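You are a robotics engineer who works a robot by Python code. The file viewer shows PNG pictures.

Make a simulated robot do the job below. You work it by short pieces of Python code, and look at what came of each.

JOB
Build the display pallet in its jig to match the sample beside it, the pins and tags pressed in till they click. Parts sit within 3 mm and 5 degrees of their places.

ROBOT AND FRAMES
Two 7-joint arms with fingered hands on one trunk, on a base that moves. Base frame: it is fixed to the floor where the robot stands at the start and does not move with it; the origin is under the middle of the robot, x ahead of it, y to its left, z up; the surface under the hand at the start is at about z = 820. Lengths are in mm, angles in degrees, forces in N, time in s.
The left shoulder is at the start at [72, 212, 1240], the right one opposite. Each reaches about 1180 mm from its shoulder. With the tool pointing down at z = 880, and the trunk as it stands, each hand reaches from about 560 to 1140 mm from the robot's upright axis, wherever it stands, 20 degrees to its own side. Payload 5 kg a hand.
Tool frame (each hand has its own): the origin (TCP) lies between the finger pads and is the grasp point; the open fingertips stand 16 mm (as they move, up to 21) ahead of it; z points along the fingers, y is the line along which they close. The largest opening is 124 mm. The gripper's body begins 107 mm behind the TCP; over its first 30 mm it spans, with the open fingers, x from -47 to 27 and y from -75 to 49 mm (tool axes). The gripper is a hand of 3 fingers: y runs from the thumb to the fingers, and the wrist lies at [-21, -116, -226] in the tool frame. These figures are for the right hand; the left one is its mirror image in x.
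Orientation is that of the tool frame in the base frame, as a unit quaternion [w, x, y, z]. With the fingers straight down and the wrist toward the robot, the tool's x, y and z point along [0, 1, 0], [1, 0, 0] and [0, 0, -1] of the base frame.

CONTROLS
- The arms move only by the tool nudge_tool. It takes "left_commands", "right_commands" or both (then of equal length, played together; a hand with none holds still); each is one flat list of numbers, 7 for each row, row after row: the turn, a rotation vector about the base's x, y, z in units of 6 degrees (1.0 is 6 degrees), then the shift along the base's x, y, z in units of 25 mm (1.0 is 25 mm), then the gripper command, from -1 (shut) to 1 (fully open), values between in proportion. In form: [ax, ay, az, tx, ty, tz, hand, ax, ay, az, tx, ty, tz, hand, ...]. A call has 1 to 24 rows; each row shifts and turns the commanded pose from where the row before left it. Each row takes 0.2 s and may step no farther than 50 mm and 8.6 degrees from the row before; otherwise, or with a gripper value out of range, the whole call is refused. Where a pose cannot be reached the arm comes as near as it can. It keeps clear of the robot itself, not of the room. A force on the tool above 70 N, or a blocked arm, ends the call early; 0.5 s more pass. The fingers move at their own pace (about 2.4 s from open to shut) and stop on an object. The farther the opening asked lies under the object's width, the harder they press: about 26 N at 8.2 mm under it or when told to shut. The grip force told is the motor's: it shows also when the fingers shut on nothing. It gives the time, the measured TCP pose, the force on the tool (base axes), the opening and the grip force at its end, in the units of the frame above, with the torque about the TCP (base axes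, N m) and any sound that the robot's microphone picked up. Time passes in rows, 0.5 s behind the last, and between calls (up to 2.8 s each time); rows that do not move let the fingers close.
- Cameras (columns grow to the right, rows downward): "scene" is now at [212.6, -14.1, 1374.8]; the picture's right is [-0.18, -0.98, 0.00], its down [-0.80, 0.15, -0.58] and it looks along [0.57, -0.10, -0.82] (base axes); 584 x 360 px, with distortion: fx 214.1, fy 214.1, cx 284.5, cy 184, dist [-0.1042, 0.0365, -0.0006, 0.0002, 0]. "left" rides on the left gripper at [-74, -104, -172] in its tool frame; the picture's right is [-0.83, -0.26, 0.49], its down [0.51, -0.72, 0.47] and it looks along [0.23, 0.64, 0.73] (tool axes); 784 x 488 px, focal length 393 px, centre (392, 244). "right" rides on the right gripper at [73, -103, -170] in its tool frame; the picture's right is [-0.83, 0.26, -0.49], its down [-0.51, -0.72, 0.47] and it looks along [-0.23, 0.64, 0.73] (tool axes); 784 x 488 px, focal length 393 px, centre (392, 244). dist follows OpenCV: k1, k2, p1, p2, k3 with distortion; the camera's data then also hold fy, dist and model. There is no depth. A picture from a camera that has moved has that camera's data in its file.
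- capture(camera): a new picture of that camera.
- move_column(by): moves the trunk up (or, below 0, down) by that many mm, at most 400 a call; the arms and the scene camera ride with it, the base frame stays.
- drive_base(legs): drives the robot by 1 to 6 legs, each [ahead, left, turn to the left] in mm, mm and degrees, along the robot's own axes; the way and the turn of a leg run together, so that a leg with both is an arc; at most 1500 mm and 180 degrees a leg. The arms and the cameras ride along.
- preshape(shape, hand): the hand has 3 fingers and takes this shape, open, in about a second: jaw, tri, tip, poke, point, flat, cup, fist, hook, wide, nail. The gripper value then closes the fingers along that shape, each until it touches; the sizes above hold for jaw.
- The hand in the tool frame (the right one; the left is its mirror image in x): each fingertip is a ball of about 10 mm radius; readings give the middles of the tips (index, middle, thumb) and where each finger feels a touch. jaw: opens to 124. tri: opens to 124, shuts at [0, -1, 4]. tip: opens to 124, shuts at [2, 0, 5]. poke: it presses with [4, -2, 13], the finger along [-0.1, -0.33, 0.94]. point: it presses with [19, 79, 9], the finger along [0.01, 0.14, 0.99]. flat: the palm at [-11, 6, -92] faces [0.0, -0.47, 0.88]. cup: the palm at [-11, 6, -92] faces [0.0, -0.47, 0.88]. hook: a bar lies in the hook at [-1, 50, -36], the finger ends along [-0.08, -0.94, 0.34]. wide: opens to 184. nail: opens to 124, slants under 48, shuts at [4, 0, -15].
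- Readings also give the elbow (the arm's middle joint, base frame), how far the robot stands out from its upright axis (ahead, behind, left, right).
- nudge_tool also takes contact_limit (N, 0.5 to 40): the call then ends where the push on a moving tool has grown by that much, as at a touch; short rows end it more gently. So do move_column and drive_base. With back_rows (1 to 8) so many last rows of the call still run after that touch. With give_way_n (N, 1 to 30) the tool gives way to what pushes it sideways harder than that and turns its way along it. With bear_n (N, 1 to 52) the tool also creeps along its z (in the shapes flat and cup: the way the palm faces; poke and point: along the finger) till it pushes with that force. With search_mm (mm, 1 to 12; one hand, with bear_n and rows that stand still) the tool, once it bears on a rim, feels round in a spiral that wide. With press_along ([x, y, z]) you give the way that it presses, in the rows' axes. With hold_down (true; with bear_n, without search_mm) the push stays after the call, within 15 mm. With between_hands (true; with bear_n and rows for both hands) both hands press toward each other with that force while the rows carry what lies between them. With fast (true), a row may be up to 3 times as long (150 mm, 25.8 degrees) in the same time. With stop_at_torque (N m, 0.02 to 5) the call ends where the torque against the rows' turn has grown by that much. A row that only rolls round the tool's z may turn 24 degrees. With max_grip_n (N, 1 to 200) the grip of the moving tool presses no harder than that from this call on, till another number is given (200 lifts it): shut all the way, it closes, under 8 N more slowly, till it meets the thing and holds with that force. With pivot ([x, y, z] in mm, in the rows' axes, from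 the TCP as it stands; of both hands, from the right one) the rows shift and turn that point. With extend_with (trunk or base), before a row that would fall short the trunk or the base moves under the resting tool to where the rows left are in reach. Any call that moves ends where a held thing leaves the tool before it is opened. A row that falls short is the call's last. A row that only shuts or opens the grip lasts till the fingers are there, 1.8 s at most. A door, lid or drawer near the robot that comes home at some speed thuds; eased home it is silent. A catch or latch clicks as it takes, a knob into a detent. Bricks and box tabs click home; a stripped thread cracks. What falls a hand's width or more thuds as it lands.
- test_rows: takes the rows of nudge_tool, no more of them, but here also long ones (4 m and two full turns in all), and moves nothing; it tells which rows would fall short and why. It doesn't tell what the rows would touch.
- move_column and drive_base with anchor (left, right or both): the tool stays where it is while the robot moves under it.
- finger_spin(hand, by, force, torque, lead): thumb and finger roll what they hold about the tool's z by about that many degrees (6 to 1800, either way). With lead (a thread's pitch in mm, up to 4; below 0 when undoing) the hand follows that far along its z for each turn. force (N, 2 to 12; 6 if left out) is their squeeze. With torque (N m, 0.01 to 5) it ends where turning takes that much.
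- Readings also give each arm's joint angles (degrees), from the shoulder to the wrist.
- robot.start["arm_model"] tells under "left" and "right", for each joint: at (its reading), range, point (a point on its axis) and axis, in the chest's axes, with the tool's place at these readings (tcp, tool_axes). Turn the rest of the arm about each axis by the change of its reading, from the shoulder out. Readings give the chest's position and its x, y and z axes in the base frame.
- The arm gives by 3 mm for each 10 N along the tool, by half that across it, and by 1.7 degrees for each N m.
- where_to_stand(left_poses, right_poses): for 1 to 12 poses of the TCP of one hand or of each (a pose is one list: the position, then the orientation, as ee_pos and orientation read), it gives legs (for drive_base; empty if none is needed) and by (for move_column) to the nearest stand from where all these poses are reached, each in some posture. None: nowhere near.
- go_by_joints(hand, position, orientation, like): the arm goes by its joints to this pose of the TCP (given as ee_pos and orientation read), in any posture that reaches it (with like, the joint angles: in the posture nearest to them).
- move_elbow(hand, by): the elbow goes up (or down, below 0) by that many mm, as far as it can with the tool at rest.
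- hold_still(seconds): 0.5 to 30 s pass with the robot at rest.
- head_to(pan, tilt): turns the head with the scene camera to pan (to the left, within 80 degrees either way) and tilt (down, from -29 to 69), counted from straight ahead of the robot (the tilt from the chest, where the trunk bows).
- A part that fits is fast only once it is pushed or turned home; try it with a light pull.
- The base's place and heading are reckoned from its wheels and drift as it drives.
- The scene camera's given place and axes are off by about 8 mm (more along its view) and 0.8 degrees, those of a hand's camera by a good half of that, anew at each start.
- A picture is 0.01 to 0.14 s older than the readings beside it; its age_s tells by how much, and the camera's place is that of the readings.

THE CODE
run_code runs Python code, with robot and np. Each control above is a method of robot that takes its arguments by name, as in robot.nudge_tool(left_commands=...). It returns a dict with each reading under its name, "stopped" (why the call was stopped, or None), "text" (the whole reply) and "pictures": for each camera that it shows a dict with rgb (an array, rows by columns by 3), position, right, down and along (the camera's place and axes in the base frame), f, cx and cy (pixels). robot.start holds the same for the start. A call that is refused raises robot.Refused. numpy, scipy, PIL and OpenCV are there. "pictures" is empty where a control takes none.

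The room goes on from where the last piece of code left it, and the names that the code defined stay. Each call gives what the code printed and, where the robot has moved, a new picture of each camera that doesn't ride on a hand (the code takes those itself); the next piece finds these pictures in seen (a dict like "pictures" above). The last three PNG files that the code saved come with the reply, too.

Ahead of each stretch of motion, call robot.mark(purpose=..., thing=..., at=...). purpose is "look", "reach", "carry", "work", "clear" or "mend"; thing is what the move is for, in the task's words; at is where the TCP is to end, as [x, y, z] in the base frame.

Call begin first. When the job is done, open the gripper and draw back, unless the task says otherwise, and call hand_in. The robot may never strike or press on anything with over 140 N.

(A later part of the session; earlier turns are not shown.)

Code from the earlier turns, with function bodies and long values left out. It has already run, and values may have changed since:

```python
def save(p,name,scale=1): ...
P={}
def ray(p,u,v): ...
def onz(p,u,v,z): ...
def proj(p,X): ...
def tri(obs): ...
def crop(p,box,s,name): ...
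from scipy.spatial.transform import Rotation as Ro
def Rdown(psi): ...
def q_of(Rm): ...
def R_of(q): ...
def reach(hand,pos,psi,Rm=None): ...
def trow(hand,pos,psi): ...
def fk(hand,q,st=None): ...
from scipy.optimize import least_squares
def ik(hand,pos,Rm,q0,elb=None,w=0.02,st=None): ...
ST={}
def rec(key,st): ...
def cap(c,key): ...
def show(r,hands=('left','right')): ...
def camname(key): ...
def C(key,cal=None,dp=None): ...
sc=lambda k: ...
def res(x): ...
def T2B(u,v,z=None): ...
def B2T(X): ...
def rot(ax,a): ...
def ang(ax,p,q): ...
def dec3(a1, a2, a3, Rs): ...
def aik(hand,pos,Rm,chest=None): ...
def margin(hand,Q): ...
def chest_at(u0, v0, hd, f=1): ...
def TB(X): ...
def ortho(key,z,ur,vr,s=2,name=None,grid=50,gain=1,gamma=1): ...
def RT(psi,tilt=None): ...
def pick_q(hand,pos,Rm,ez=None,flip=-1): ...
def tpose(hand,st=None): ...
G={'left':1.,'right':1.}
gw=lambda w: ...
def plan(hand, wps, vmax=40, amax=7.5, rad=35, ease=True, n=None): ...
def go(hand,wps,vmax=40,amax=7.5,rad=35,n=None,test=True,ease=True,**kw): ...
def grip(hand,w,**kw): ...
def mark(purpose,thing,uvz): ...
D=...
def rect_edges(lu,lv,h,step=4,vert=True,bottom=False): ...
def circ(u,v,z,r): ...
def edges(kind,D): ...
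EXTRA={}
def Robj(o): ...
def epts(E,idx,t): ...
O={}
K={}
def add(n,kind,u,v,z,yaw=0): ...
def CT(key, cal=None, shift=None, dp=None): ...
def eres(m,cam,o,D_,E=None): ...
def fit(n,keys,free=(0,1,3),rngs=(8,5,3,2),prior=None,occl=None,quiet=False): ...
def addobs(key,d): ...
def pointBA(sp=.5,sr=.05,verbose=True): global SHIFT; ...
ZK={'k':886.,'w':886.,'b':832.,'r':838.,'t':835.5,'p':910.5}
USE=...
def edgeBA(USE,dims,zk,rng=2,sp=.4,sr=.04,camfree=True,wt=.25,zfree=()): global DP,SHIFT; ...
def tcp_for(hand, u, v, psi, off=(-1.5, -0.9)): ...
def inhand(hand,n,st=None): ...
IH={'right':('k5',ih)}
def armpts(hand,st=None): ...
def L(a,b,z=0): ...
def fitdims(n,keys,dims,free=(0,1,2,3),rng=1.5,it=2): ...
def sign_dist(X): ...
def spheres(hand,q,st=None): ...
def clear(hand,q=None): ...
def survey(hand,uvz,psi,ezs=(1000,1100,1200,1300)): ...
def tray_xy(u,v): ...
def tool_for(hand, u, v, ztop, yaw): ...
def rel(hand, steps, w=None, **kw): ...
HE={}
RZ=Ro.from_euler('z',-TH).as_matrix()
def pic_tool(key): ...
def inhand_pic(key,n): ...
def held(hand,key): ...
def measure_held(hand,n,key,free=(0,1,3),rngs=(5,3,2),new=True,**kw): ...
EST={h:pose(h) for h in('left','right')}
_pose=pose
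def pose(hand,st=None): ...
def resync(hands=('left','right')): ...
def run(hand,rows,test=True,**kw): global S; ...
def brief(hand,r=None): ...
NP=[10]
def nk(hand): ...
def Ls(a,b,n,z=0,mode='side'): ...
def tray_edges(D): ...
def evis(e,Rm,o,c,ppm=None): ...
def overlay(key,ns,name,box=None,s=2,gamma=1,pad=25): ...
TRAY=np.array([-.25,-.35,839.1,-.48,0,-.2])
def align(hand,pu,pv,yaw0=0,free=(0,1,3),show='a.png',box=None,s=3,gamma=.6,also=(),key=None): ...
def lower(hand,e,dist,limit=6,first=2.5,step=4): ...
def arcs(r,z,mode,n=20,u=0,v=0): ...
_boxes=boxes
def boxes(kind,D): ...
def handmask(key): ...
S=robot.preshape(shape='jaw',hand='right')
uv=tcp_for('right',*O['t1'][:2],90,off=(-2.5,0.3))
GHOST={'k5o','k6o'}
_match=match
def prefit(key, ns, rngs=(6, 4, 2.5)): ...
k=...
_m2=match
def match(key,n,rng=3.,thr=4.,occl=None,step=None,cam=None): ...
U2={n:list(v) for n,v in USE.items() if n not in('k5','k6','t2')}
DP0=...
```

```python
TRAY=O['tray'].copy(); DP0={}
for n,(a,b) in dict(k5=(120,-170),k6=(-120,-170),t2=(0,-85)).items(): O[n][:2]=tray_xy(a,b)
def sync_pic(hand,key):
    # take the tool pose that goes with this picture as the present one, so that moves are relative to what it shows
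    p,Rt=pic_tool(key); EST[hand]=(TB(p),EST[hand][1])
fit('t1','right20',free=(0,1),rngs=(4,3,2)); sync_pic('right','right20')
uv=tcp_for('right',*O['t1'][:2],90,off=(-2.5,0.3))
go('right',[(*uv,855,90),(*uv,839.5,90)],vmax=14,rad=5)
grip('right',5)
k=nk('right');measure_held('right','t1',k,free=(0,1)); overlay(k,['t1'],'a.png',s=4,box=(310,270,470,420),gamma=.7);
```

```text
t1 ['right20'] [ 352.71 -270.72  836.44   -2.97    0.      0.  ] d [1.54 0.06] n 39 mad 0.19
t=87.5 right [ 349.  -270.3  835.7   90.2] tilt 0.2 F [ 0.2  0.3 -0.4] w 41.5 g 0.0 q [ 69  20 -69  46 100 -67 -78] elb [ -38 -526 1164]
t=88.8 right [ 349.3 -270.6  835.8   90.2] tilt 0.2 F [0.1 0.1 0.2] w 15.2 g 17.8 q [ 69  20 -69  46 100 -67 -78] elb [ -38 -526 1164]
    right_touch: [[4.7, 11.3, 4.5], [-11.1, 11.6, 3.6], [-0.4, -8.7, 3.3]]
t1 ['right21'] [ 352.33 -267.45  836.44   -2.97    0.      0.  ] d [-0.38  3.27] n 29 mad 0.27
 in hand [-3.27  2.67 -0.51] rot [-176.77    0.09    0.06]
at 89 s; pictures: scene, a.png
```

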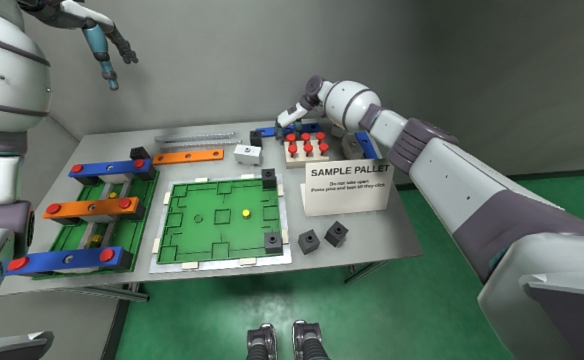

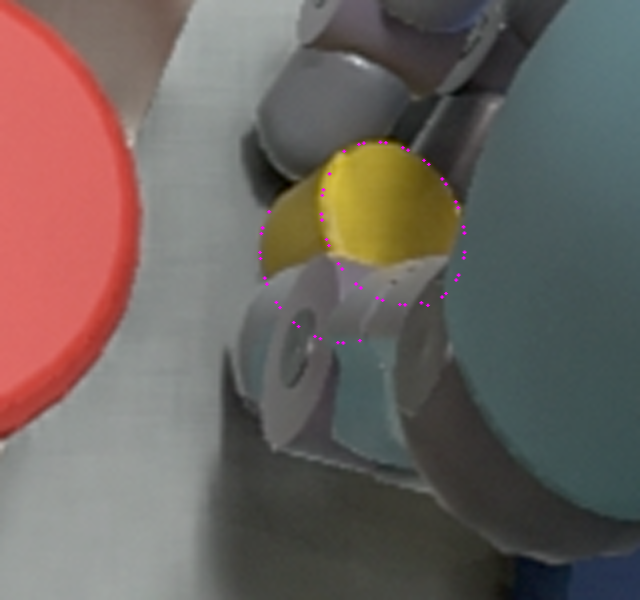

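```python
print(pic_tool('right20')[0],pic_tool('right21')[0])
def run(hand,rows,test=True,**kw):
    global S
    rows=np.array(rows,float)
    for i in range(0,len(rows),24):
        ch=rows[i:i+24]; a={hand+'_commands':[float(x) for x in ch.ravel()]}
        if test:
            t=robot.test_rows(**a)
            if 'every row is in reach' not in t['text']: raise RuntimeError(t['text'])
        S=robot.nudge_tool(**a,**kw); G[hand]=float(ch[-1][6])
        p,Rm=EST[hand]
        for r_ in ch: p=p+r_[3:6]*25; Rm=Ro.from_rotvec(r_[:3]*6,degrees=True).as_matrix()@Rm
        pm,Rme=_pose(hand,S); dev=RZ@(pm-p)
        if S['stopped'] or np.linalg.norm(pm-p)>6 or 'bear_n' in kw: EST[hand]=(pm,Rme)
        else: EST[hand]=(p+.35*(pm-p),Ro.from_rotvec(.6*Ro.from_matrix(Rme@Rm.T).as_rotvec()).as_matrix()@Rm)
        if S['stopped']: break
    resync([h for h in('left','right') if h!=hand]); print('dev',dev.round(1),end=' '); brief(hand); return S
resync()
uv=tray_xy(0,85); tg=tool_for('right',*uv,836.4+11.5+5+6,0); tg=(*tg[:3],90)
mark('carry','tag',(tg[0],tg[1],848))
p=tpose('right')
go('right',[(p[0],p[1],965,90),(tg[0]+10,tg[1]-10,950,90),tg],rad=30); print(clear('right'))
e=align('right',0,85,free=(0,1),s=4,box=(300,260,470,430)); print(pic_tool('right%d'%NP[0])[0])
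```

```text
[ 348.13 -269.71  867.81] [ 349.07 -270.13  835.92]
dev [-0.8 -0.1  2.4] t=93.1 right [ -4.   82.5 860.8  90.2] tilt 0.1 F [-0.3 -0.2 -0.9] w 16.0 g 18.5 q [ 64  13 -88  99  61 -53  -7] elb [ -54 -467 1106]
    right_touch: [[4.2, 11.5, 3.7], [-12.2, 10.2, 3.8], [-0.3, -8.7, 2.4]]
{'sign': 58, 'cam_sign': 284, 'sample': 299, 'low': 1016}
t1 ['right22'] [ -0.15  85.87 859.91  -3.09  -0.09   0.05] d [ 0.44 -0.45] n 27 mad 0.27
tray ['right22'] [  1.41   0.13 840.02  -0.39   0.     0.  ] d [ 2.22 -0.38  0.91  0.04] n 314 mad 0.22
right22 error to correct (du,dv,dyaw) [ 2.14 -0.74  2.7 ] top above rim 19.9
[ -3.85  83.64 859.39]
at 93 s; pictures: scene, a.png
```

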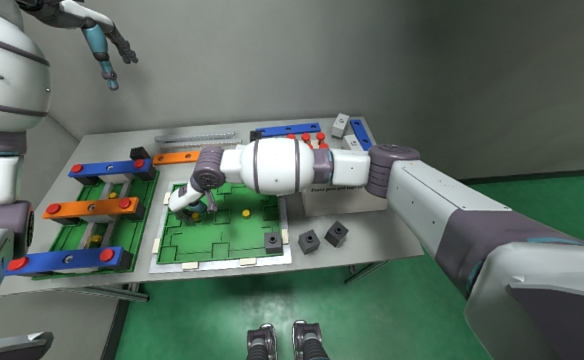

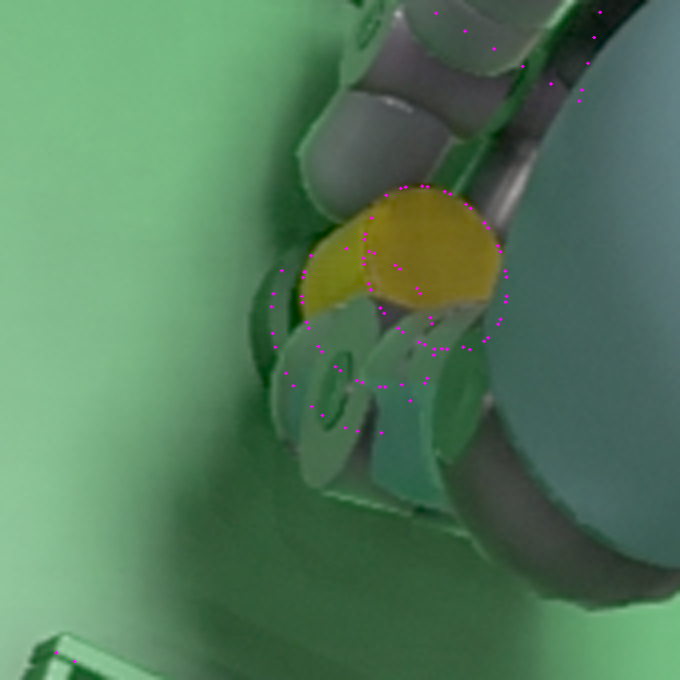

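```python
rel('right',[(2.1,-.7,-2),(0,0,-2),(0,0,-2),(0,0,-2),(0,0,-2),(0,0,-2),(0,0,-2),(0,0,-2),(0,0,-1.5)],contact_limit=12)
e=align('right',0,85,free=(0,1),s=4,box=(300,260,470,430)); print(pic_tool('right%d'%NP[0])[0])
```

```text
dev [-0.6  0.9 11.3] t=95.3 right [ -2.   82.8 853.   90.3] tilt 0.3 F [-0.5 -0.6  3.4] w 15.5 g 26.0 q [ 64  14 -88  98  61 -52  -8] elb [ -60 -469 1109]
    STOP stopped in row 9 (right hand): the force on the tool changed by as much as was asked; the 
    right_touch: [[3.9, 10.3, 4.1], [-12.0, 10.2, 5.9], [0.0, -10.4, 2.9]]
t1 ['right23'] [  1.99  85.1  854.22  -3.02   0.4    0.2 ] d [ 0.84 -0.64] n 23 mad 0.39
tray ['right23'] [  0.55   0.45 840.87  -0.53   0.     0.  ] d [ 1.36 -0.06  1.75 -0.1 ] n 317 mad 0.14
right23 error to correct (du,dv,dyaw) [-0.65  0.35  2.49] top above rim 13.4
[ -2.55  83.51 853.7 ]
at 95 s; pictures: scene, a.png
```

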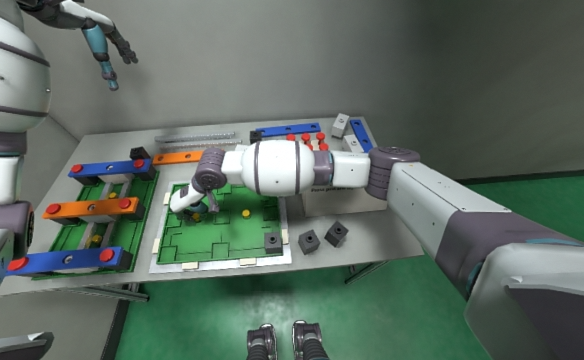

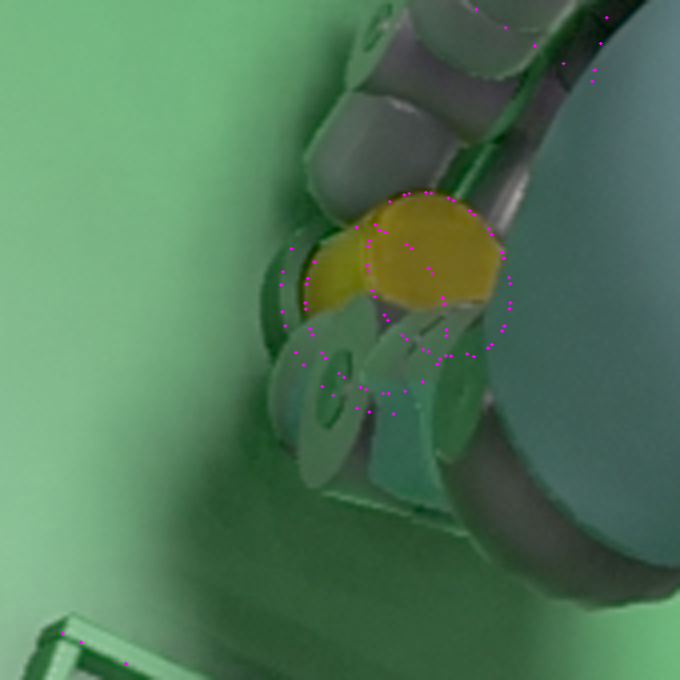

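```python
rel('right',[(-.5,.2,.3),(-.3,.15,0),(0,0,0),(0,0,-1.5),(0,0,-1.5),(0,0,-1.5),(0,0,-1.5),(0,0,-1.5),(0,0,-1.5)],contact_limit=10)
e=align('right',0,85,free=(0,1),s=4,box=(300,260,470,430)); print(pic_tool('right%d'%NP[0])[0])
```

```text
dev [ 0. -1.  9.] t=97.5 right [ -2.8  82.1 853.3  89.8] tilt 0.0 F [0.4 0.6 3.7] w 15.4 g 25.9 q [ 64  14 -88  99  60 -52  -7] elb [ -55 -469 1104]
    STOP stopped in row 8 (right hand): the force on the tool changed by as much as was asked; the 
    right_touch: [[3.9, 10.2, 4.7], [-12.7, 11.7, 6.5], [-0.6, -9.9, 3.2]]
t1 ['right24'] [  0.76  84.08 853.19  -3.35   0.05   0.03] d [0.09 0.21] n 26 mad 0.25
tray ['right24'] [  0.02   0.21 839.68  -0.38   0.     0.  ] d [ 0.83 -0.3   0.57  0.06] n 319 mad 0.13
right24 error to correct (du,dv,dyaw) [-0.18  1.13  2.97] top above rim 13.5
[ -3.87  82.3  852.66]
at 97 s; pictures: scene, a.png
```

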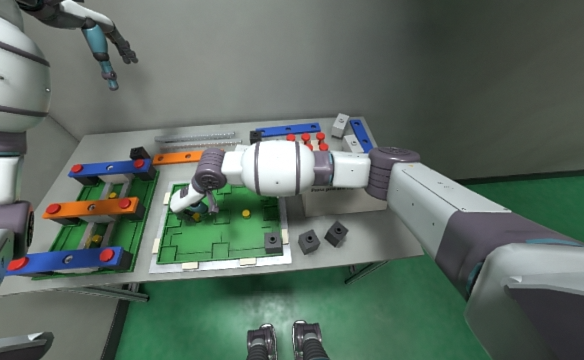

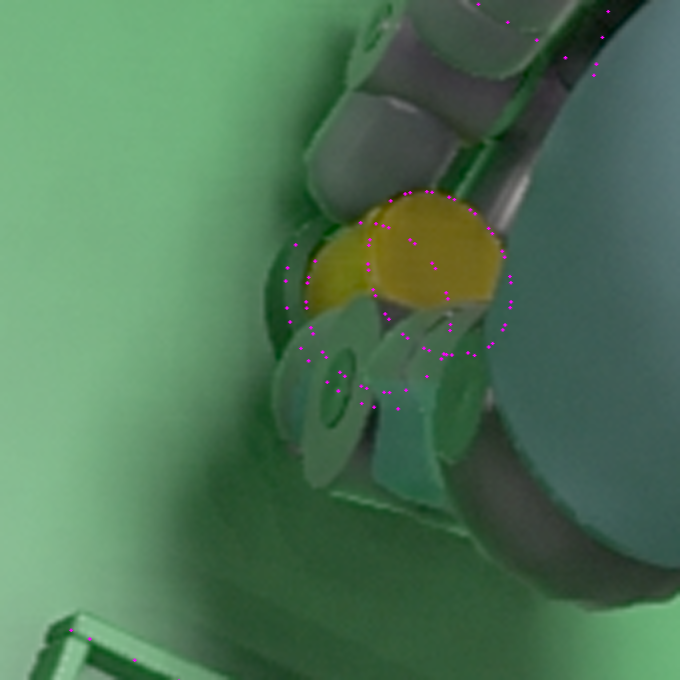

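```python
rel('right',[(0,0,1.2),(-.1,1.1,0),(0,0,0)])
e=align('right',0,85,free=(0,1),s=8,box=(350,290,440,380),gamma=.5); print(pic_tool('right%d'%NP[0])[0])
```

```text
dev [ 0.3 -0.6 -0.7] t=98.3 right [ -2.6  82.6 853.8  89.8] tilt 0.1 F [ 0.4 -0.7  0.9] w 15.2 g 18.1 q [ 64  14 -88  99  60 -52  -7] elb [ -55 -469 1104]
    right_touch: [[4.6, 11.7, 4.1], [-11.7, 10.8, 5.2], [-1.2, -8.5, 3.4]]
t1 ['right25'] [  0.25  84.59 855.88  -3.47   0.04   0.1 ] d [-0.24  0.74] n 27 mad 0.24
tray ['right25'] [ -0.39   0.   841.88  -0.48   0.     0.  ] d [ 0.41 -0.5   2.77 -0.04] n 320 mad 0.13
right25 error to correct (du,dv,dyaw) [0.07 0.41 2.99] top above rim 14.0
[ -4.16  82.09 855.36]
at 98 s; pictures: scene, a.png
```

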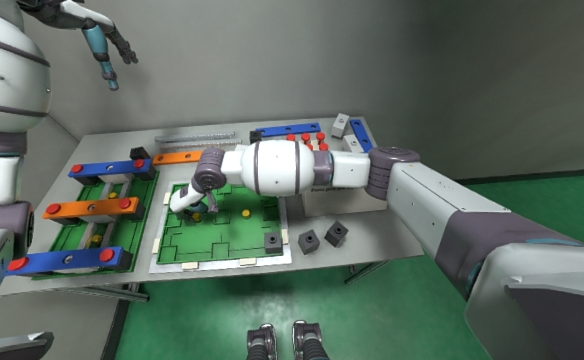

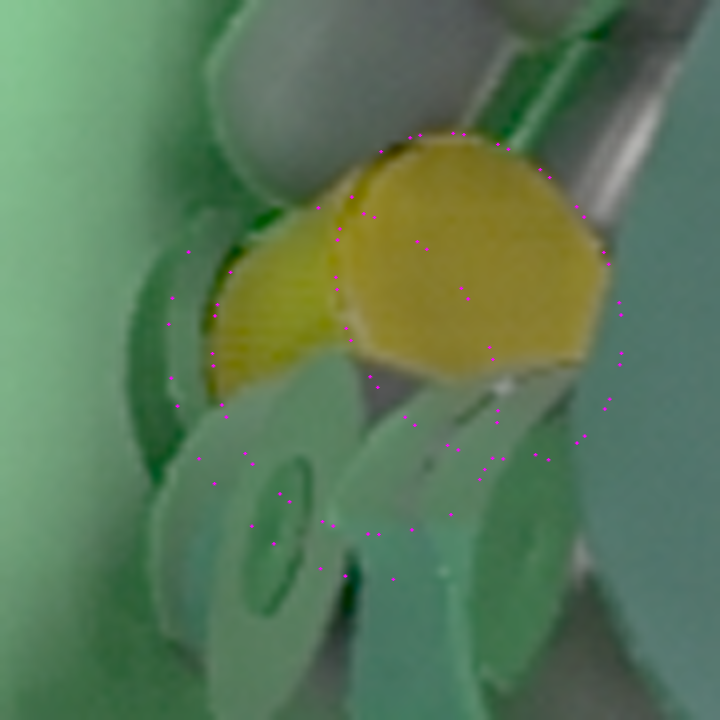

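```python
rel('right',[(0,.3,-.5)]+[(0,0,-1.5)]*8,contact_limit=14)
e=align('right',0,85,free=(0,1),s=6,box=(350,290,440,380),gamma=.5); print(pic_tool('right%d'%NP[0])[0])
```

```text
dev [ 0.3 -0.1 11.6] t=100.5 right [ -2.5  83.2 853.4  89.9] tilt 0.5 F [ 0.  -0.8  3.7] w 15.6 g 26.2 q [ 63  14 -87  98  60 -52  -8] elb [ -58 -470 1104]
    STOP stopped in row 8 (right hand): the force on the tool changed by as much as was asked; the 
    right_touch: [[4.4, 10.1, 4.6], [-11.8, 11.4, 6.4], [-1.5, -9.9, 3.0]]
t1 ['right26'] [  1.84  84.69 853.52  -3.2    0.34  -0.1 ] d [ 0.56 -0.85] n 25 mad 0.40
tray ['right26'] [  1.02  -0.35 840.4   -0.42   0.     0.  ] d [ 1.83 -0.86  1.29  0.02] n 317 mad 0.15
right26 error to correct (du,dv,dyaw) [-0.19 -0.04  2.78] top above rim 13.1
[ -3.11  83.02 852.97]
at 100 s; pictures: scene, a.png
```

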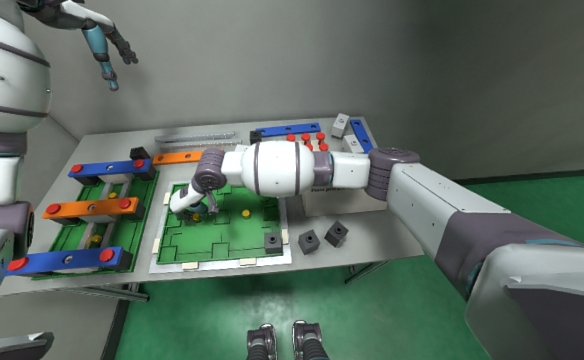

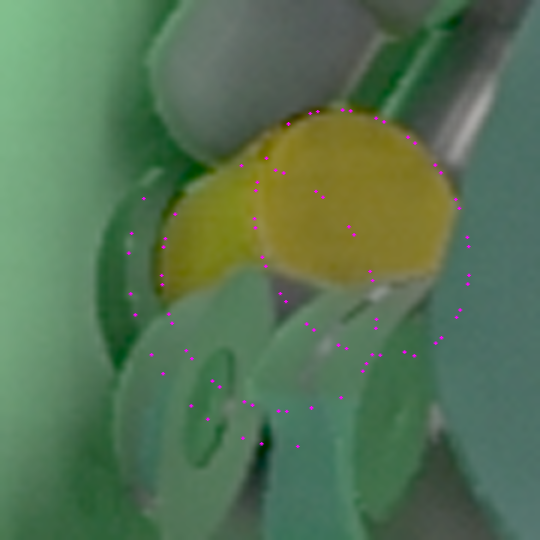

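```python
grip('right',32)
go('right',[(-3,83,880,90)],vmax=20)
k=nk('right');cap('right',k); O['tray']=TRAY.copy();fit('tray',k,free=(0,1,2,3),rngs=(3,2,1.5),prior=[.3,.3,1,3])
O['t1']=np.r_[tray_xy(0,85),O['tray'][2]+10,0,0,0]; fit('t1',k,free=(2,),rngs=(5,3,2)); print('top above rim',O['t1'][2]-O['tray'][2],pic_tool(k)[0])
overlay(k,['t1','tray'],'a.png',s=5,box=(290,280,430,410),gamma=.7);
```

```text
dev [ 0.4 -0.4 -2. ] t=102.0 right [ -2.   82.8 851.4  90.2] tilt 0.2 F [-0.3 -0.4  1.6] w 32.1 g 0.0 q [ 63  14 -87  98  60 -52  -8] elb [ -58 -470 1104]
dev [-3.  -1.6 -2. ] t=102.8 right [ -6.   81.4 878.   90.1] tilt 0.3 F [ 0.3  0.  -0.7] w 32.1 g 0.0 q [ 65  14 -86 101  60 -55  -6] elb [ -52 -469 1115]
tray ['right27'] [  0.76   1.08 840.36  -0.57   0.     0.  ] d [ 1.56  0.57  1.25 -0.13] n 312 mad 0.15
t1 ['right27'] [  1.6   86.08 851.     0.     0.     0.  ] d [0.64] n 25 mad 0.39
top above rim 10.64093329833986 [ -5.68  83.57 879.41]
at 103 s; pictures: scene, a.png
```

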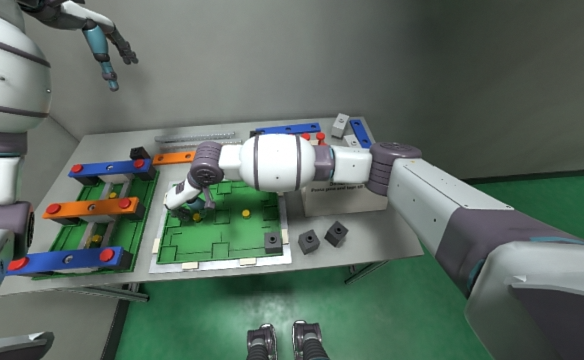

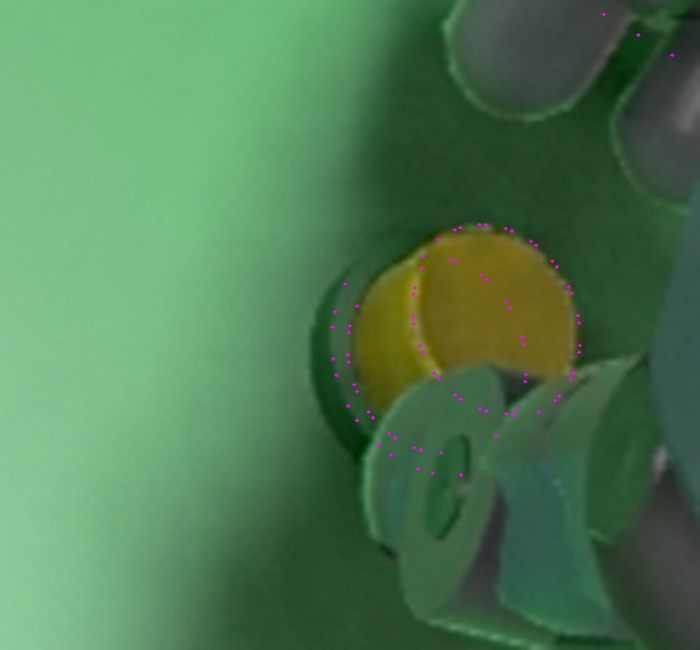

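```python
S=robot.preshape(shape='poke',hand='right'); brief('right'); sync_pic('right',k)
uv=tcp_for('right',*O['t1'][:2],90,off=(4,4))
mark('work','tag',(*uv,863))
p=tpose('right')
rel('right',[((uv[0]-p[0])*.6,(uv[1]-p[1])*.6,-3),((uv[0]-p[0])*.4,(uv[1]-p[1])*.4,-4),(0,0,-4)]+[(0,0,-2.5)]*7,contact_limit=25); print(S['right_fingertips'])
```

```text
t=104.4 right [ -4.8  82.8 879.   90.1] tilt 0.3 F [ 0.6 -0.5  0.1] w 0.0 g 0.1 q [ 65  14 -86 101  61 -55  -6] elb [ -52 -469 1115]
dev [ 2.3  0.1 16.5] t=107.1 right [  7.9  82.2 867.4  89.8] tilt 0.2 F [-0.1 -0.3  3.7] w 0.0 g 0.2 q [ 64  13 -86  98  62 -54  -8] elb [ -52 -466 1108]
    STOP stopped in row 10 (right hand): the force on the tool changed by as much as was asked; the
    right_touch: [[7.4, 5.4, 15.5], None, None]
    heard: snap
[[3.6, 2.4, 4.4], [-12.9, -3.6, -57.3], [8.3, -4.3, -50.2]]
at 107 s; pictures: scene
```

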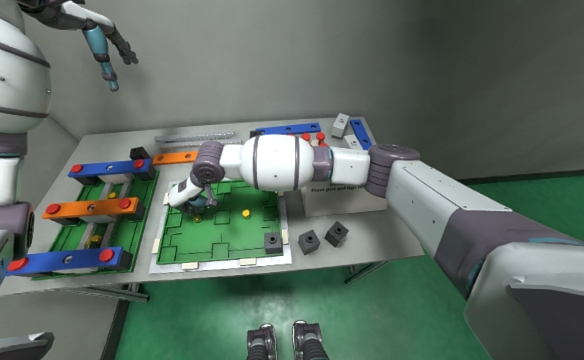

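```python
O['tray']=TRAY.copy(); O['t1']=np.r_[tray_xy(0,85),849,0,0,0]
mark('clear','tag',(-128,-285,960))
go('right',[(5,80,950,90),(-128,-285,960,109)],rad=50)
S=robot.preshape(shape='jaw',hand='right'); G['right']=1.; resync()
survey('left',(299,362,868),-63,(1050,1150,1250)); survey('left',(-120,170,879),-90,(1000,1100,1200))
uv=tcp_for('left',299,362,-63)
mark('reach','black block',(*uv,868))
go('left',[(uv[0],uv[1],1040,-50,90),(*uv,945,-63,76)],rad=50); print(clear('left'))
k=nk('left');cap('left',k); overlay(k,['k2','or','rA','rB','k1','w1','tray'],'a.png',s=2,box=(0,0,784,488),gamma=.8);
```

```text
dev [-1.6  0.4 -1.8] t=110.2 right [-129.6 -284.6  958.2  109.1] tilt 0.5 F [-0.2 -0.1 -0.1] w 0.0 g 0.0 q [ 65  62 -83 135  88 -57 -45] elb [-230 -796 1240]
Traceback (most recent call last):
  File "code51", line 6, in <module>
    survey('left',(299,362,868),-63,(1050,1150,1250)); survey('left',(-120,170,879),-90,(1000,1100,1200))
    ~~~~~~^^^^^^^^^^^^^^^^^^^^^^^^^^^^^^^^^^^^^^^^^^^
  File "code22", line 67, in survey
    i=np.argmin(np.abs(E[:,2]-ez)); print('  ',hand,uvz,'elb',B2T(E[i]).round(),Q[i].round(),clear(hand,Q[i]))
ValueError: attempt to get argmin of an empty sequence
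at 111 s; pictures: scene
```

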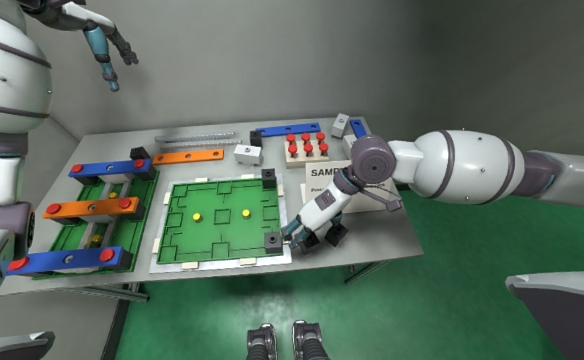

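```python
def survey(hand,uvz,psi,ezs=(1000,1100,1200,1300)):
    Q,E,W=aik(hand,T2B(*uvz),psi if isinstance(psi,np.ndarray) else RT(psi))
    if not len(Q): print(hand,uvz,'unreachable'); return
    Sh=fk(hand,S[hand+'_joint angles'])[2][1]; n=np.cross([0,0,1],W-Sh); ok=(Q[:,5]<0)&((E-Sh)@n*(1 if hand=='left' else -1)>0); Q,E=Q[ok],E[ok]
    for ez in ezs:
        i=np.argmin(np.abs(E[:,2]-ez)); print('  ',hand,np.round(uvz),'elb',B2T(E[i]).round(),Q[i].round(),clear(hand,Q[i]))
brief('left')
survey('left',(299,362,868),-63,(1050,1150,1250));survey('left',(299,362,868),27,(1050,1150,1250)); survey('left',(-120,170,879),-90,(1000,1100,1200));survey('left',(-38,0,848),0,(1000,1100,1200));survey('left',(420,156,838),0,(1050,1100,1200))
```

```text
t=111.1 left [ 284.3  212.4 1214.8   -0.4] tilt 0.1 F [-0.2  0.7  0.3] w 123.5 g 0.0 q [ 56  43 -15 100  44 -97  18] elb [-152  351 1158]
   left [299 362 868] elb [-113.  245. 1099.] [ 54.  25.  20.  43.  39. -96. -91.] {'sign': 514, 'cam_sign': 699, 'sample': 90, 'low': 1008}
   left [299 362 868] elb [-153.  342. 1151.] [ 55.  43. -29.  43.  86. -79. -82.] {'sign': 592, 'cam_sign': 699, 'sample': 110, 'low': 1028}
   left [299 362 868] elb [-140.  382. 1247.] [ 74.  51. -85.  43. 130. -63. -88.] {'sign': 623, 'cam_sign': 699, 'sample': 110, 'low': 1028}
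   left [299 362 868] elb [-255.  333. 1052.] [ 33.  40. -13.  80.  23. -67.  33.] {'sign': 562, 'cam_sign': 537, 'sample': 72, 'low': 984}
   left [299 362 868] elb [-246.  409. 1152.] [ 44.  55. -42.  80.  35. -58.  51.] {'sign': 584, 'cam_sign': 537, 'sample': 113, 'low': 1028}
   left [299 362 868] elb [-212.  436. 1255.] [ 69.  62. -83.  80.  43. -48.  66.] {'sign': 584, 'cam_sign': 537, 'sample': 113, 'low': 1028}
   left [-120  170  879] elb [-528.  321. 1001.] [-10.  36.  16. 123.  78. -99. -74.] {'sign': 559, 'cam_sign': 604, 'sample': 88, 'low': 939}
   left [-120  170  879] elb [-521.  419. 1102.] [-15.  53.   9. 123.  86. -80. -71.] {'sign': 559, 'cam_sign': 604, 'sample': 120, 'low': 1022}
   left [-120  170  879] elb [-486.  478. 1201.] [-18.  68.   1. 123.  94. -64. -71.] {'sign': 559, 'cam_sign': 604, 'sample': 123, 'low': 1039}
   left [-38   0 848] elb [-462.  331. 1000.] [  0.  40. -28. 135.   4. -78.  47.] {'sign': 339, 'cam_sign': 275, 'sample': 121, 'low': 931}
   left [-38   0 848] elb [-354.  416. 1100.] [ 21.  57. -55. 135.   6. -76.  70.] {'sign': 339, 'cam_sign': 275, 'sample': 110, 'low': 1000}
   left [-38   0 848] elb [-247.  435. 1202.] [ 57.  61. -96. 135.   7. -74.  91.] {'sign': 339, 'cam_sign': 275, 'sample': 141, 'low': 1008}
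   left [420 156 838] elb [-137.  208. 1050.] [ 47.  23. -20.  63.  26. -59.   7.] {'sign': 420, 'cam_sign': 416, 'sample': 70, 'low': 971}
   left [420 156 838] elb [-128.  266. 1098.] [ 53.  32. -41.  63.  37. -53.  19.] {'sign': 447, 'cam_sign': 416, 'sample': 86, 'low': 995}
   left [420 156 838] elb [ -94.  313. 1202.] [ 71.  40. -81.  63.  53. -40.  36.] {'sign': 473, 'cam_sign': 416, 'sample': 123, 'low': 998}
at 111 s; pictures: none, as the robot has not moved
```

```python
uv=tcp_for('left',299,362,-63)
mark('reach','black block',(*uv,868))
go('left',[(uv[0],uv[1],1040,-50,90),(*uv,945,-63,76)],rad=50); print(clear('left'))
k=nk('left');cap('left',k); overlay(k,['k2','or','rA','rB','k1','w1','tray'],'a.png',s=2,box=(0,0,784,488),gamma=.8);
```

```text
dev [0.1 1.6 1.6] t=113.9 left [298.2 362.1 946.6 -63.2] tilt 0.3 F [-0.1  1.4 -0.7] w 77.4 g 3.8 q [ 54  42 -16  53  76 -88 -76] elb [-160  341 1143]
{'sign': 593, 'cam_sign': 707, 'sample': 157, 'low': 1075}
at 114 s; pictures: scene, a.png
```

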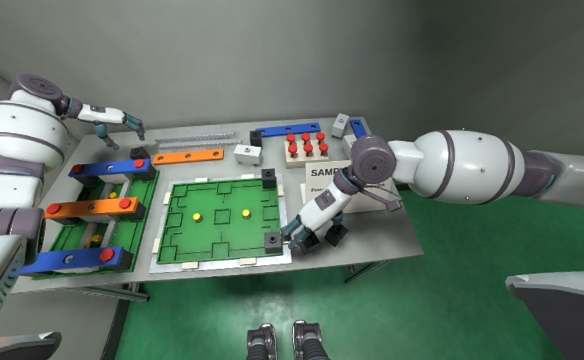

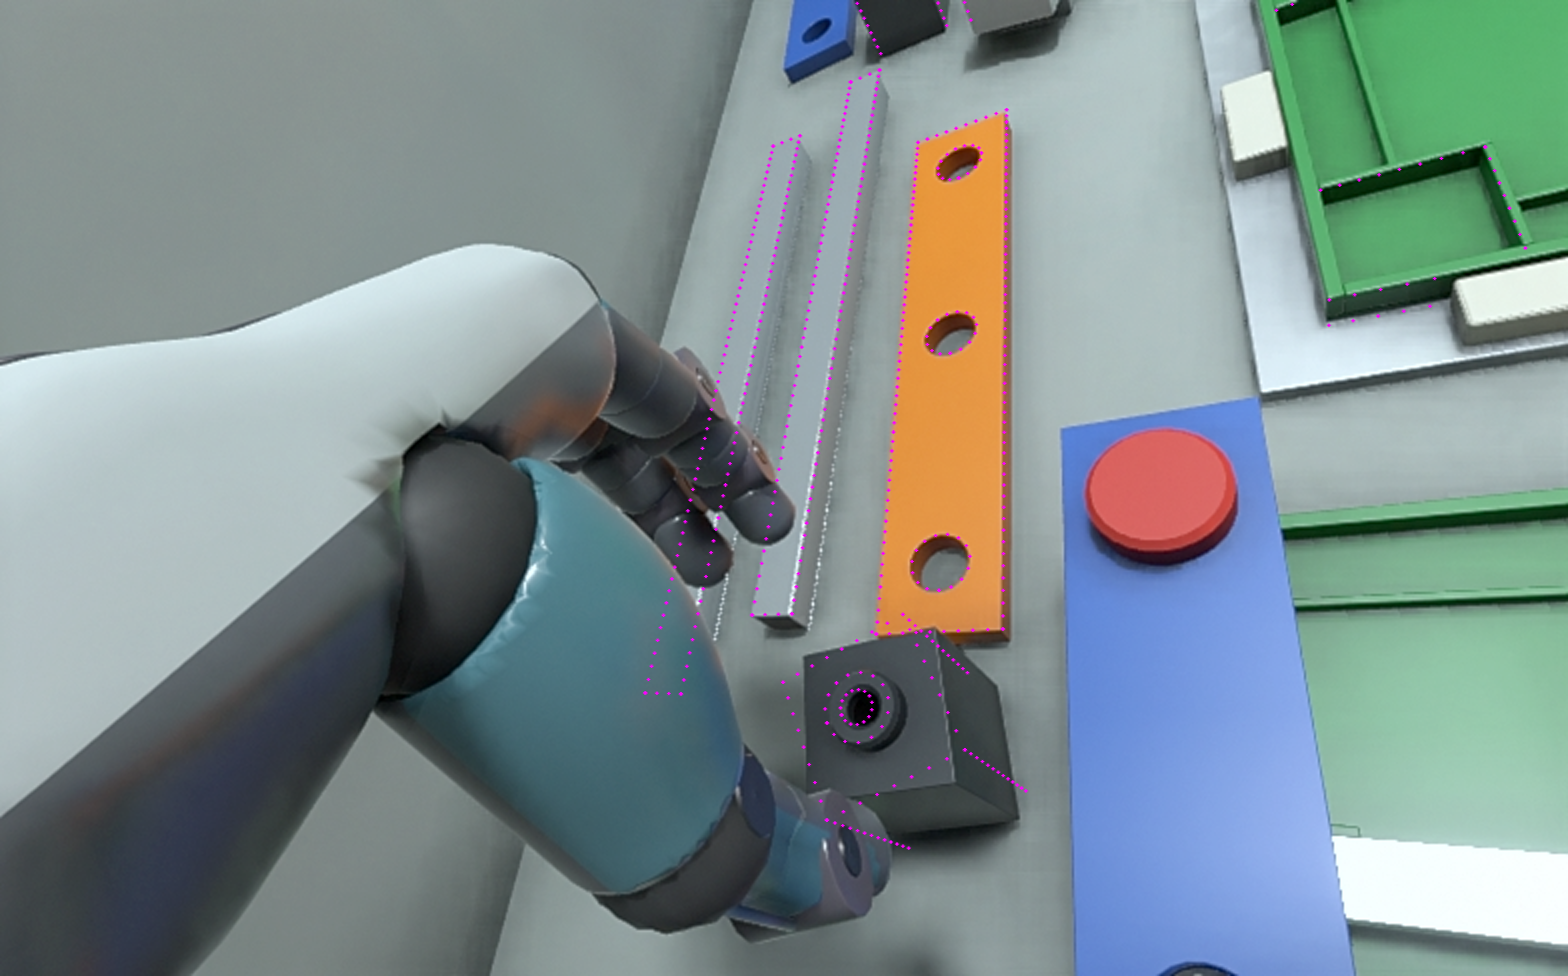

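```python
kl=k;c=CT(kl);X=np.array([onz(c,u/2,v/2,887.3) for u,v in[(804,657),(935,628),(953,783),(808,800)]]);print(X)
d=X[0]-X[1]+X[3]-X[2];O['k2'][:2]=X.mean(0)[:2];O['k2'][3]=np.degrees(np.arctan2(d[1],d[0]))
fit('k2',kl,rngs=(4,3,2))
U2.pop('t1')
for n in['k2','or','rA','rB','b1','tray']:U2[n].append(kl)
DP0=dict(DP);DP0[kl]=prefit(kl,['or','b1','tray','rA'],rngs=(4,3,2))
edgeBA(U2,['a','hb','rl','rw','pi','po'],list('kwbrPy'),sp=.7,sr=.06); DP0={}
for n in U2:print(n,O[n][:4].round(1),end='; ')
print(DP[kl]); k2ba=O['k2'].copy(); TRAY=O['tray'].copy()
fit('k2',kl,rngs=(3,2)); overlay(kl,['k2'],'a.png',s=4,gamma=.7);
```

```text
[[322.53 342.53 887.3 ]
 [276.05 334.24 887.3 ]
 [268.42 380.59 887.3 ]
 [314.63 388.07 887.3 ]]
k2 ['left28'] [295.45 361.32 887.31   9.62   0.     0.  ] d [ 0.04 -0.04 -0.04] n 162 mad 0.24
left28 dp [ 2.34  0.13 -0.12  0.16 -0.29  0.22] shift [-2.05 -0.16 -1.13] mad 0.12
cal [[ -0.45  -0.37   3.84  -0.11   0.02   0.36]
 [ -1.03  -2.37 -11.58   0.23  -0.22   0.17]
 [ -5.86   5.19  13.39  -0.14   0.48   0.02]] 
sd [1.3  1.24 1.9  0.05 0.06 0.06 1.25 1.18 1.81 0.04 0.04 0.05] shift [-0.12 -0.13  0.36 -0.26]
{'a': np.float64(47.59), 'hb': np.float64(7.49), 'rl': np.float64(370.07), 'rw': np.float64(20.83), 'pi': np.float64(24.67), 'po': np.float64(27.25)} {'k': np.float64(887.09), 'w': np.float64(887.24), 'b': np.float64(831.07), 'r': np.float64(836.7), 'P': np.float64(912.25), 'y': np.float64(839.64)}
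mad 0.124 max dp [1.08 1.61 0.96 0.05 0.09 0.09]
k1 [ 337.1 -130.3  887.1   -1.5]; k2 [295.5 360.9 887.1   9.6]; k3 [-127.  -280.4  887.1   18.9]; k4 [-110.1 -372.5  887.1   39. ]; w1 [251.5 -97.2 887.2  74.3]; w2 [ 390.  -510.8  887.2  -31.1]; or [297.4 165.3 831.1  90. ]; b1 [ 418.9 -277.8  831.1   92.8]; rA [367.5 121.3 836.7  88.5]; rB [420.8 156.1 836.7  88.8]; p1 [ 222.2 -271.5  912.3   -6.5]; p2 [ 221.7 -331.4  912.3   -1.7]; p3 [ 221.1 -391.6  912.3   -5.5]; p4 [ 282.2 -272.   912.3    5.4]; p5 [ 281.8 -331.9  912.3    5. ]; p6 [ 281.2 -392.   912.3    3. ]; k5o [ -88.9 -497.6  887.1   27.1]; k6o [-131.2 -596.9  887.1  -17.3]; tray [ -0.8   0.4 839.6  -0.5]; [ 0.1   0.15  0.    0.03 -0.03  0.05]
k2 ['left28'] [295.25 360.84 887.09   9.52   0.     0.  ] d [-0.28 -0.03 -0.04] n 162 mad 0.20
at 114 s; pictures: a.png
```

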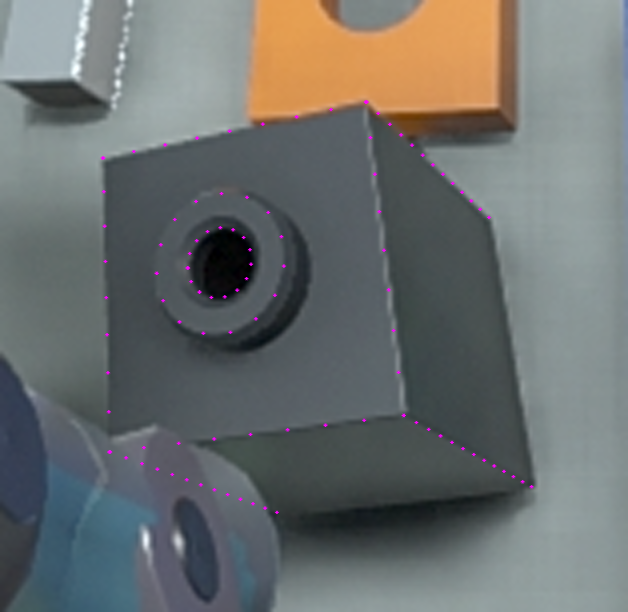

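```python
HE['left']=(np.array([-73.6,-104.0,-171.3]),HE['left'][1])
ts=[_pose('left',ST[k])[1].T@(P[k]['position']-_pose('left',ST[k])[0]) for k in P if k[0]=='l'];print(np.round(ts,1))
HE['left']=(np.mean(ts+[[-74,-104,-172]]*3,0),HE['left'][1]);print(HE['left'][0])
o=O['k2'];psi=o[3]-90;uv=tcp_for('left',o[0],o[1],psi)
go('left',[(*uv,915,psi,72),(*uv,868,psi,72)],vmax=25,rad=10)
grip('left',36)
k=nk('left');measure_held('left','k2',k); overlay(k,['k2'],'a.png',s=3,gamma=.6);
```

```text
[[ -73.1 -103.  -170.1]
 [ -75.  -104.1 -170.5]
 [ -72.5 -105.4 -170.2]
 [ -74.8 -101.8 -170.4]]
[ -73.91 -103.76 -171.03]
dev [ 0.6 -0.9 -1.7] t=117.9 left [294.5 358.8 866.3 -80.3] tilt 0.3 F [ 0.1 -0.2  0.6] w 73.2 g 0.3 q [  61   36  -21   31   75  -92 -102] elb [-103  301 1161]
dev [ 0.4 -0.5 -1.5] t=119.5 left [294.5 358.9 865.9 -80.2] tilt 0.2 F [-0.  -0.   0.1] w 42.0 g 22.7 q [  61   36  -21   31   75  -92 -102] elb [-109  302 1161]
    left_touch: [[-8.5, 22.7, 5.1], [16.3, 23.4, 3.6], [0.5, -24.9, 3.9]]
k2 ['left29'] [297.35 361.56 887.09  10.36   0.     0.  ] d [2.1  0.72 0.83] n 112 mad 0.14
 in hand [  2.28  -3.21 -21.06] rot [-0.58 -0.07 -0.24]
at 120 s; pictures: scene, a.png
```

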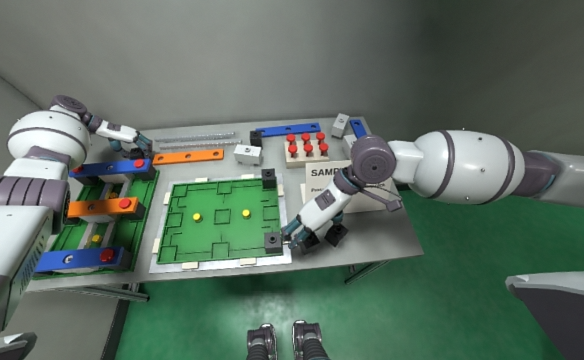

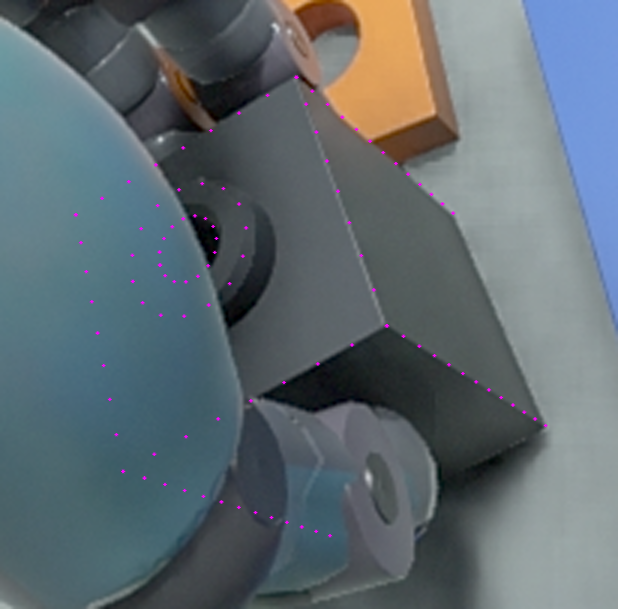

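```python
k='left29'
dp=prefit(k,['or','tray','rA','rB','b1'],rngs=(5,3,2))
EXTRA['K']=lambda D: rect_edges(D['a'],D['a'],D['h'],bottom=True)+circ(0,0,D['hb']-1,5.5)+circ(0,0,D['hb'],D['rb'])
def boxes(kind,D): return _boxes({'T':'t','P':'p','K':'k','W':'w'}.get(kind,kind),D)
D['h']=66.
K['k5o']=K['k6o']='K';K['k2']='K';K['k1']='K'
for n,ks in[('k5o',['right5']),('k1',['right20']),('k1',['right3']),('k1',['left0'])]:
    o=O[n].copy();fitdims(n,ks,['h'],free=(0,1,2,3),rng=2.5,it=3);O[n]=o
o=O['k2'].copy();O['k2']=k2ba.copy();fitdims('k2',['left28'],['h'],free=(0,1,2,3),rng=2.5,it=3);O['k2']=o
fit('k2',k,free=(0,1,2,3),rngs=(3,2,1.5)); print(inhand_pic(k,'k2')[0])
```

```text
left29 dp [ 1.38 -0.53 -1.18  0.1   0.16 -0.1 ] shift [-1.79  0.43  0.44] mad 0.13
k5o [ -88.66 -497.94  888.17   27.08    0.      0.  ] {'h': 66.87} mad 0.15 177
k1 [ 337.53 -134.91  890.57   -1.86    0.      0.  ] {'h': 65.68} mad 0.15 147
k1 [ 337.26 -129.6   887.67   -1.46    0.      0.  ] {'h': 66.99} mad 0.16 98
k1 [ 337.56 -130.9   886.45   -1.25    0.      0.  ] {'h': 66.81} mad 0.13 82
k2 [295.07 360.96 887.47   9.66   0.     0.  ] {'h': 67.3} mad 0.21 191
k2 ['left29'] [297.94 360.92 885.79  10.26   0.     0.  ] d [ 0.59 -0.65 -1.3  -0.1 ] n 140 mad 0.21
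[  2.74  -2.47 -19.75]
at 120 s; pictures: none, as the robot has not moved
```

```python
D['h']=67.
for n in['k3','k4']:K[n]='K'
O['k2'][2]=887.; measure_held('left','k2','left29',new=False,rngs=(3,2))
uv=tray_xy(-120,170); tg=tool_for('left',*uv,839.3+67+6,TRAY[3]); print(tg[:3])
mark('carry','black block',(tg[0],tg[1],878))
p=tpose('left')
go('left',[(p[0],p[1],990),(tg[0]+30,tg[1]+10,985,tg[3]),(tg[0],tg[1],940,tg[3]),tg],rad=45); print(clear('left'))
e=align('left',-120,170)
```

```text
k2 ['left29'] [297.49 361.5  887.    10.43   0.     0.  ] d [-0.45  0.59  0.17] n 141 mad 0.25
 in hand [  2.4   -3.13 -20.97] rot [-0.66 -0.07 -0.24]
(np.float64(-121.75245896783454), np.float64(168.45652994788824), np.float64(891.3185518135532))
dev [-0. -1.  2.] t=124.1 left [-121.8  167.5  893.3  -91.1] tilt 0.3 F [ 0.6  0.4 -0.8] w 41.2 g 16.5 q [-14  49  11 124  85 -86 -70] elb [-521  400 1078]
    left_touch: [[-8.5, 22.1, 5.0], [14.4, 22.0, 4.7], [0.2, -26.7, 2.6]]
{'sign': 559, 'cam_sign': 605, 'sample': 121, 'low': 1013}
k2 ['left30'] [-118.    171.32  912.97   -0.67   -0.02    0.21] d [ 0.09  0.36 -0.17] n 143 mad 0.27
tray ['left30'] [ -0.8    2.18 840.18  -0.54   0.     0.  ] d [-0.02  1.75  0.54 -0.04] n 137 mad 0.11
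left30 error to correct (du,dv,dyaw) [-1.2   1.97  0.14] top above rim 72.8
at 124 s; pictures: scene, a.png
```

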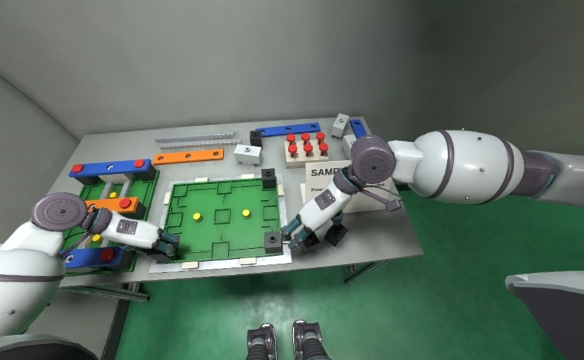

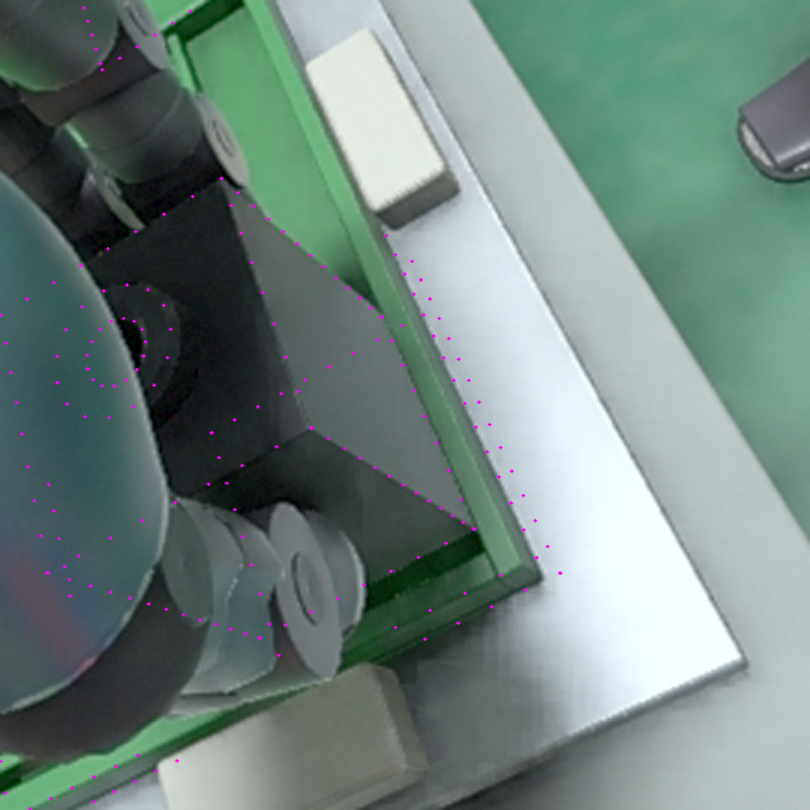

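```python
def score(n,key):
    m=match(key,n,.8)
    return 0 if m is None else len(m['t'])
def multifit(n,key,free=(0,1,2,3),span=3.,prior=None,rngs=(3,2,1.5)):
    o0=O[n].copy();best=None;out=[]
    for du in(-span,0,span):
        for dv in(-span,0,span):
            O[n]=o0+[du,dv,0,0,0,0]
            if fit(n,key,free=free,rngs=rngs,prior=prior,quiet=True) is None: continue
            s=score(n,key);out.append(s)
            if best is None or s>best[0]:best=(s,O[n].copy())
    O[n]=best[1];print(n,key,O[n][:4],'d',(O[n]-o0)[list(free)],'inliers',sorted(out)[::-1]);return O[n]
def align(hand,pu,pv,yaw0=0,free=(0,1,3),show='a.png',box=None,s=2.5,gamma=.6,also=(),key=None,prior=None):
    n=IH[hand][0]
    if key is None: key=nk(hand); cap(hand,key)
    held(hand,key); O['tray']=TRAY.copy()
    fit(n,key,free=free,rngs=(3,2,1.5),prior=prior); IH[hand]=(n,inhand_pic(key,n)); multifit('tray',key,prior=[.1,.1,1,3])
    e=np.r_[tray_xy(pu,pv)-O[n][:2],(O['tray'][3]+yaw0-O[n][3]+45)%90-45]; print(key,'error to correct (du,dv,dyaw)',e,'top above rim %.1f'%(O[n][2]-O['tray'][2]))
    if show: overlay(key,['tray',n,*also],show,s=s,box=box or ((200,200,470,470) if hand=='right' else (314,200,584,470)),gamma=gamma)
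    return e
e=align('left',-120,170,key='left30')
```

```text
k2 ['left30'] [-118.    171.32  912.97   -0.67   -0.02    0.21] d [ 0. -0. -0.] n 143 mad 0.27
tray left30 [  2.16   2.2  840.28  -0.54] d [ 2.93  1.77  0.64 -0.04] inliers [186, 186, 125, 125, 125, 124, 121, 82, 82]
left30 error to correct (du,dv,dyaw) [1.76 1.99 0.14] top above rim 72.7
at 124 s; pictures: a.png
```

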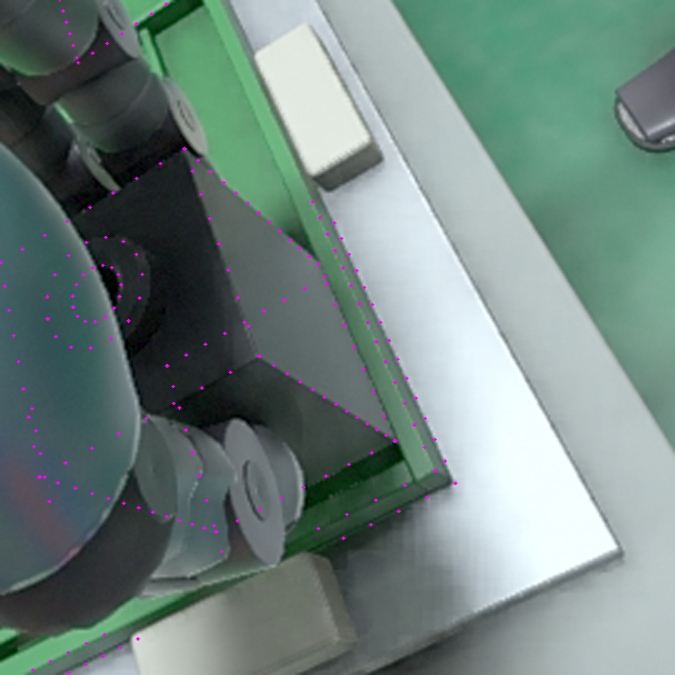

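```python
def lower(hand,e,dist,limit=6,step=4):
    st=[(e[0]*.7,e[1]*.7,-1,e[2]*.7),(e[0]*.3,e[1]*.3,-2,e[2]*.3)]; left=dist-3
    while left>0:
        d=step if left>9 else 2.5; st.append((0,0,-d)); left-=d
    return rel(hand,st,contact_limit=limit)
lower('left',[1.85,2.1,.14],20)
e=align('left',-120,170,s=2)
```

```text
dev [-1.1 -1.   8.7] t=128.6 left [-121.   169.2  879.7  -91.1] tilt 0.3 F [0.  0.5 1.2] w 41.4 g 16.9 q [-14  48  10 122  84 -86 -72] elb [-523  398 1071]
    STOP stopped in row 8 (left hand): the force on the tool changed by as much as was asked; the c
    left_touch: [[-8.8, 22.3, 4.9], [14.5, 22.8, 4.7], [-0.1, -24.8, 2.7]]
k2 ['left31'] [-117.05  174.09  899.45   -0.65   -0.02    0.14] d [-0.06 -0.01 -0.09] n 134 mad 0.23
tray left31 [  1.72   3.2  840.48  -0.47] d [2.5  2.77 0.84 0.02] inliers [189, 151, 144, 119, 118, 118, 91, 89, 74]
left31 error to correct (du,dv,dyaw) [0.19 0.1  0.18] top above rim 59.0
at 129 s; pictures: scene, a.png
```

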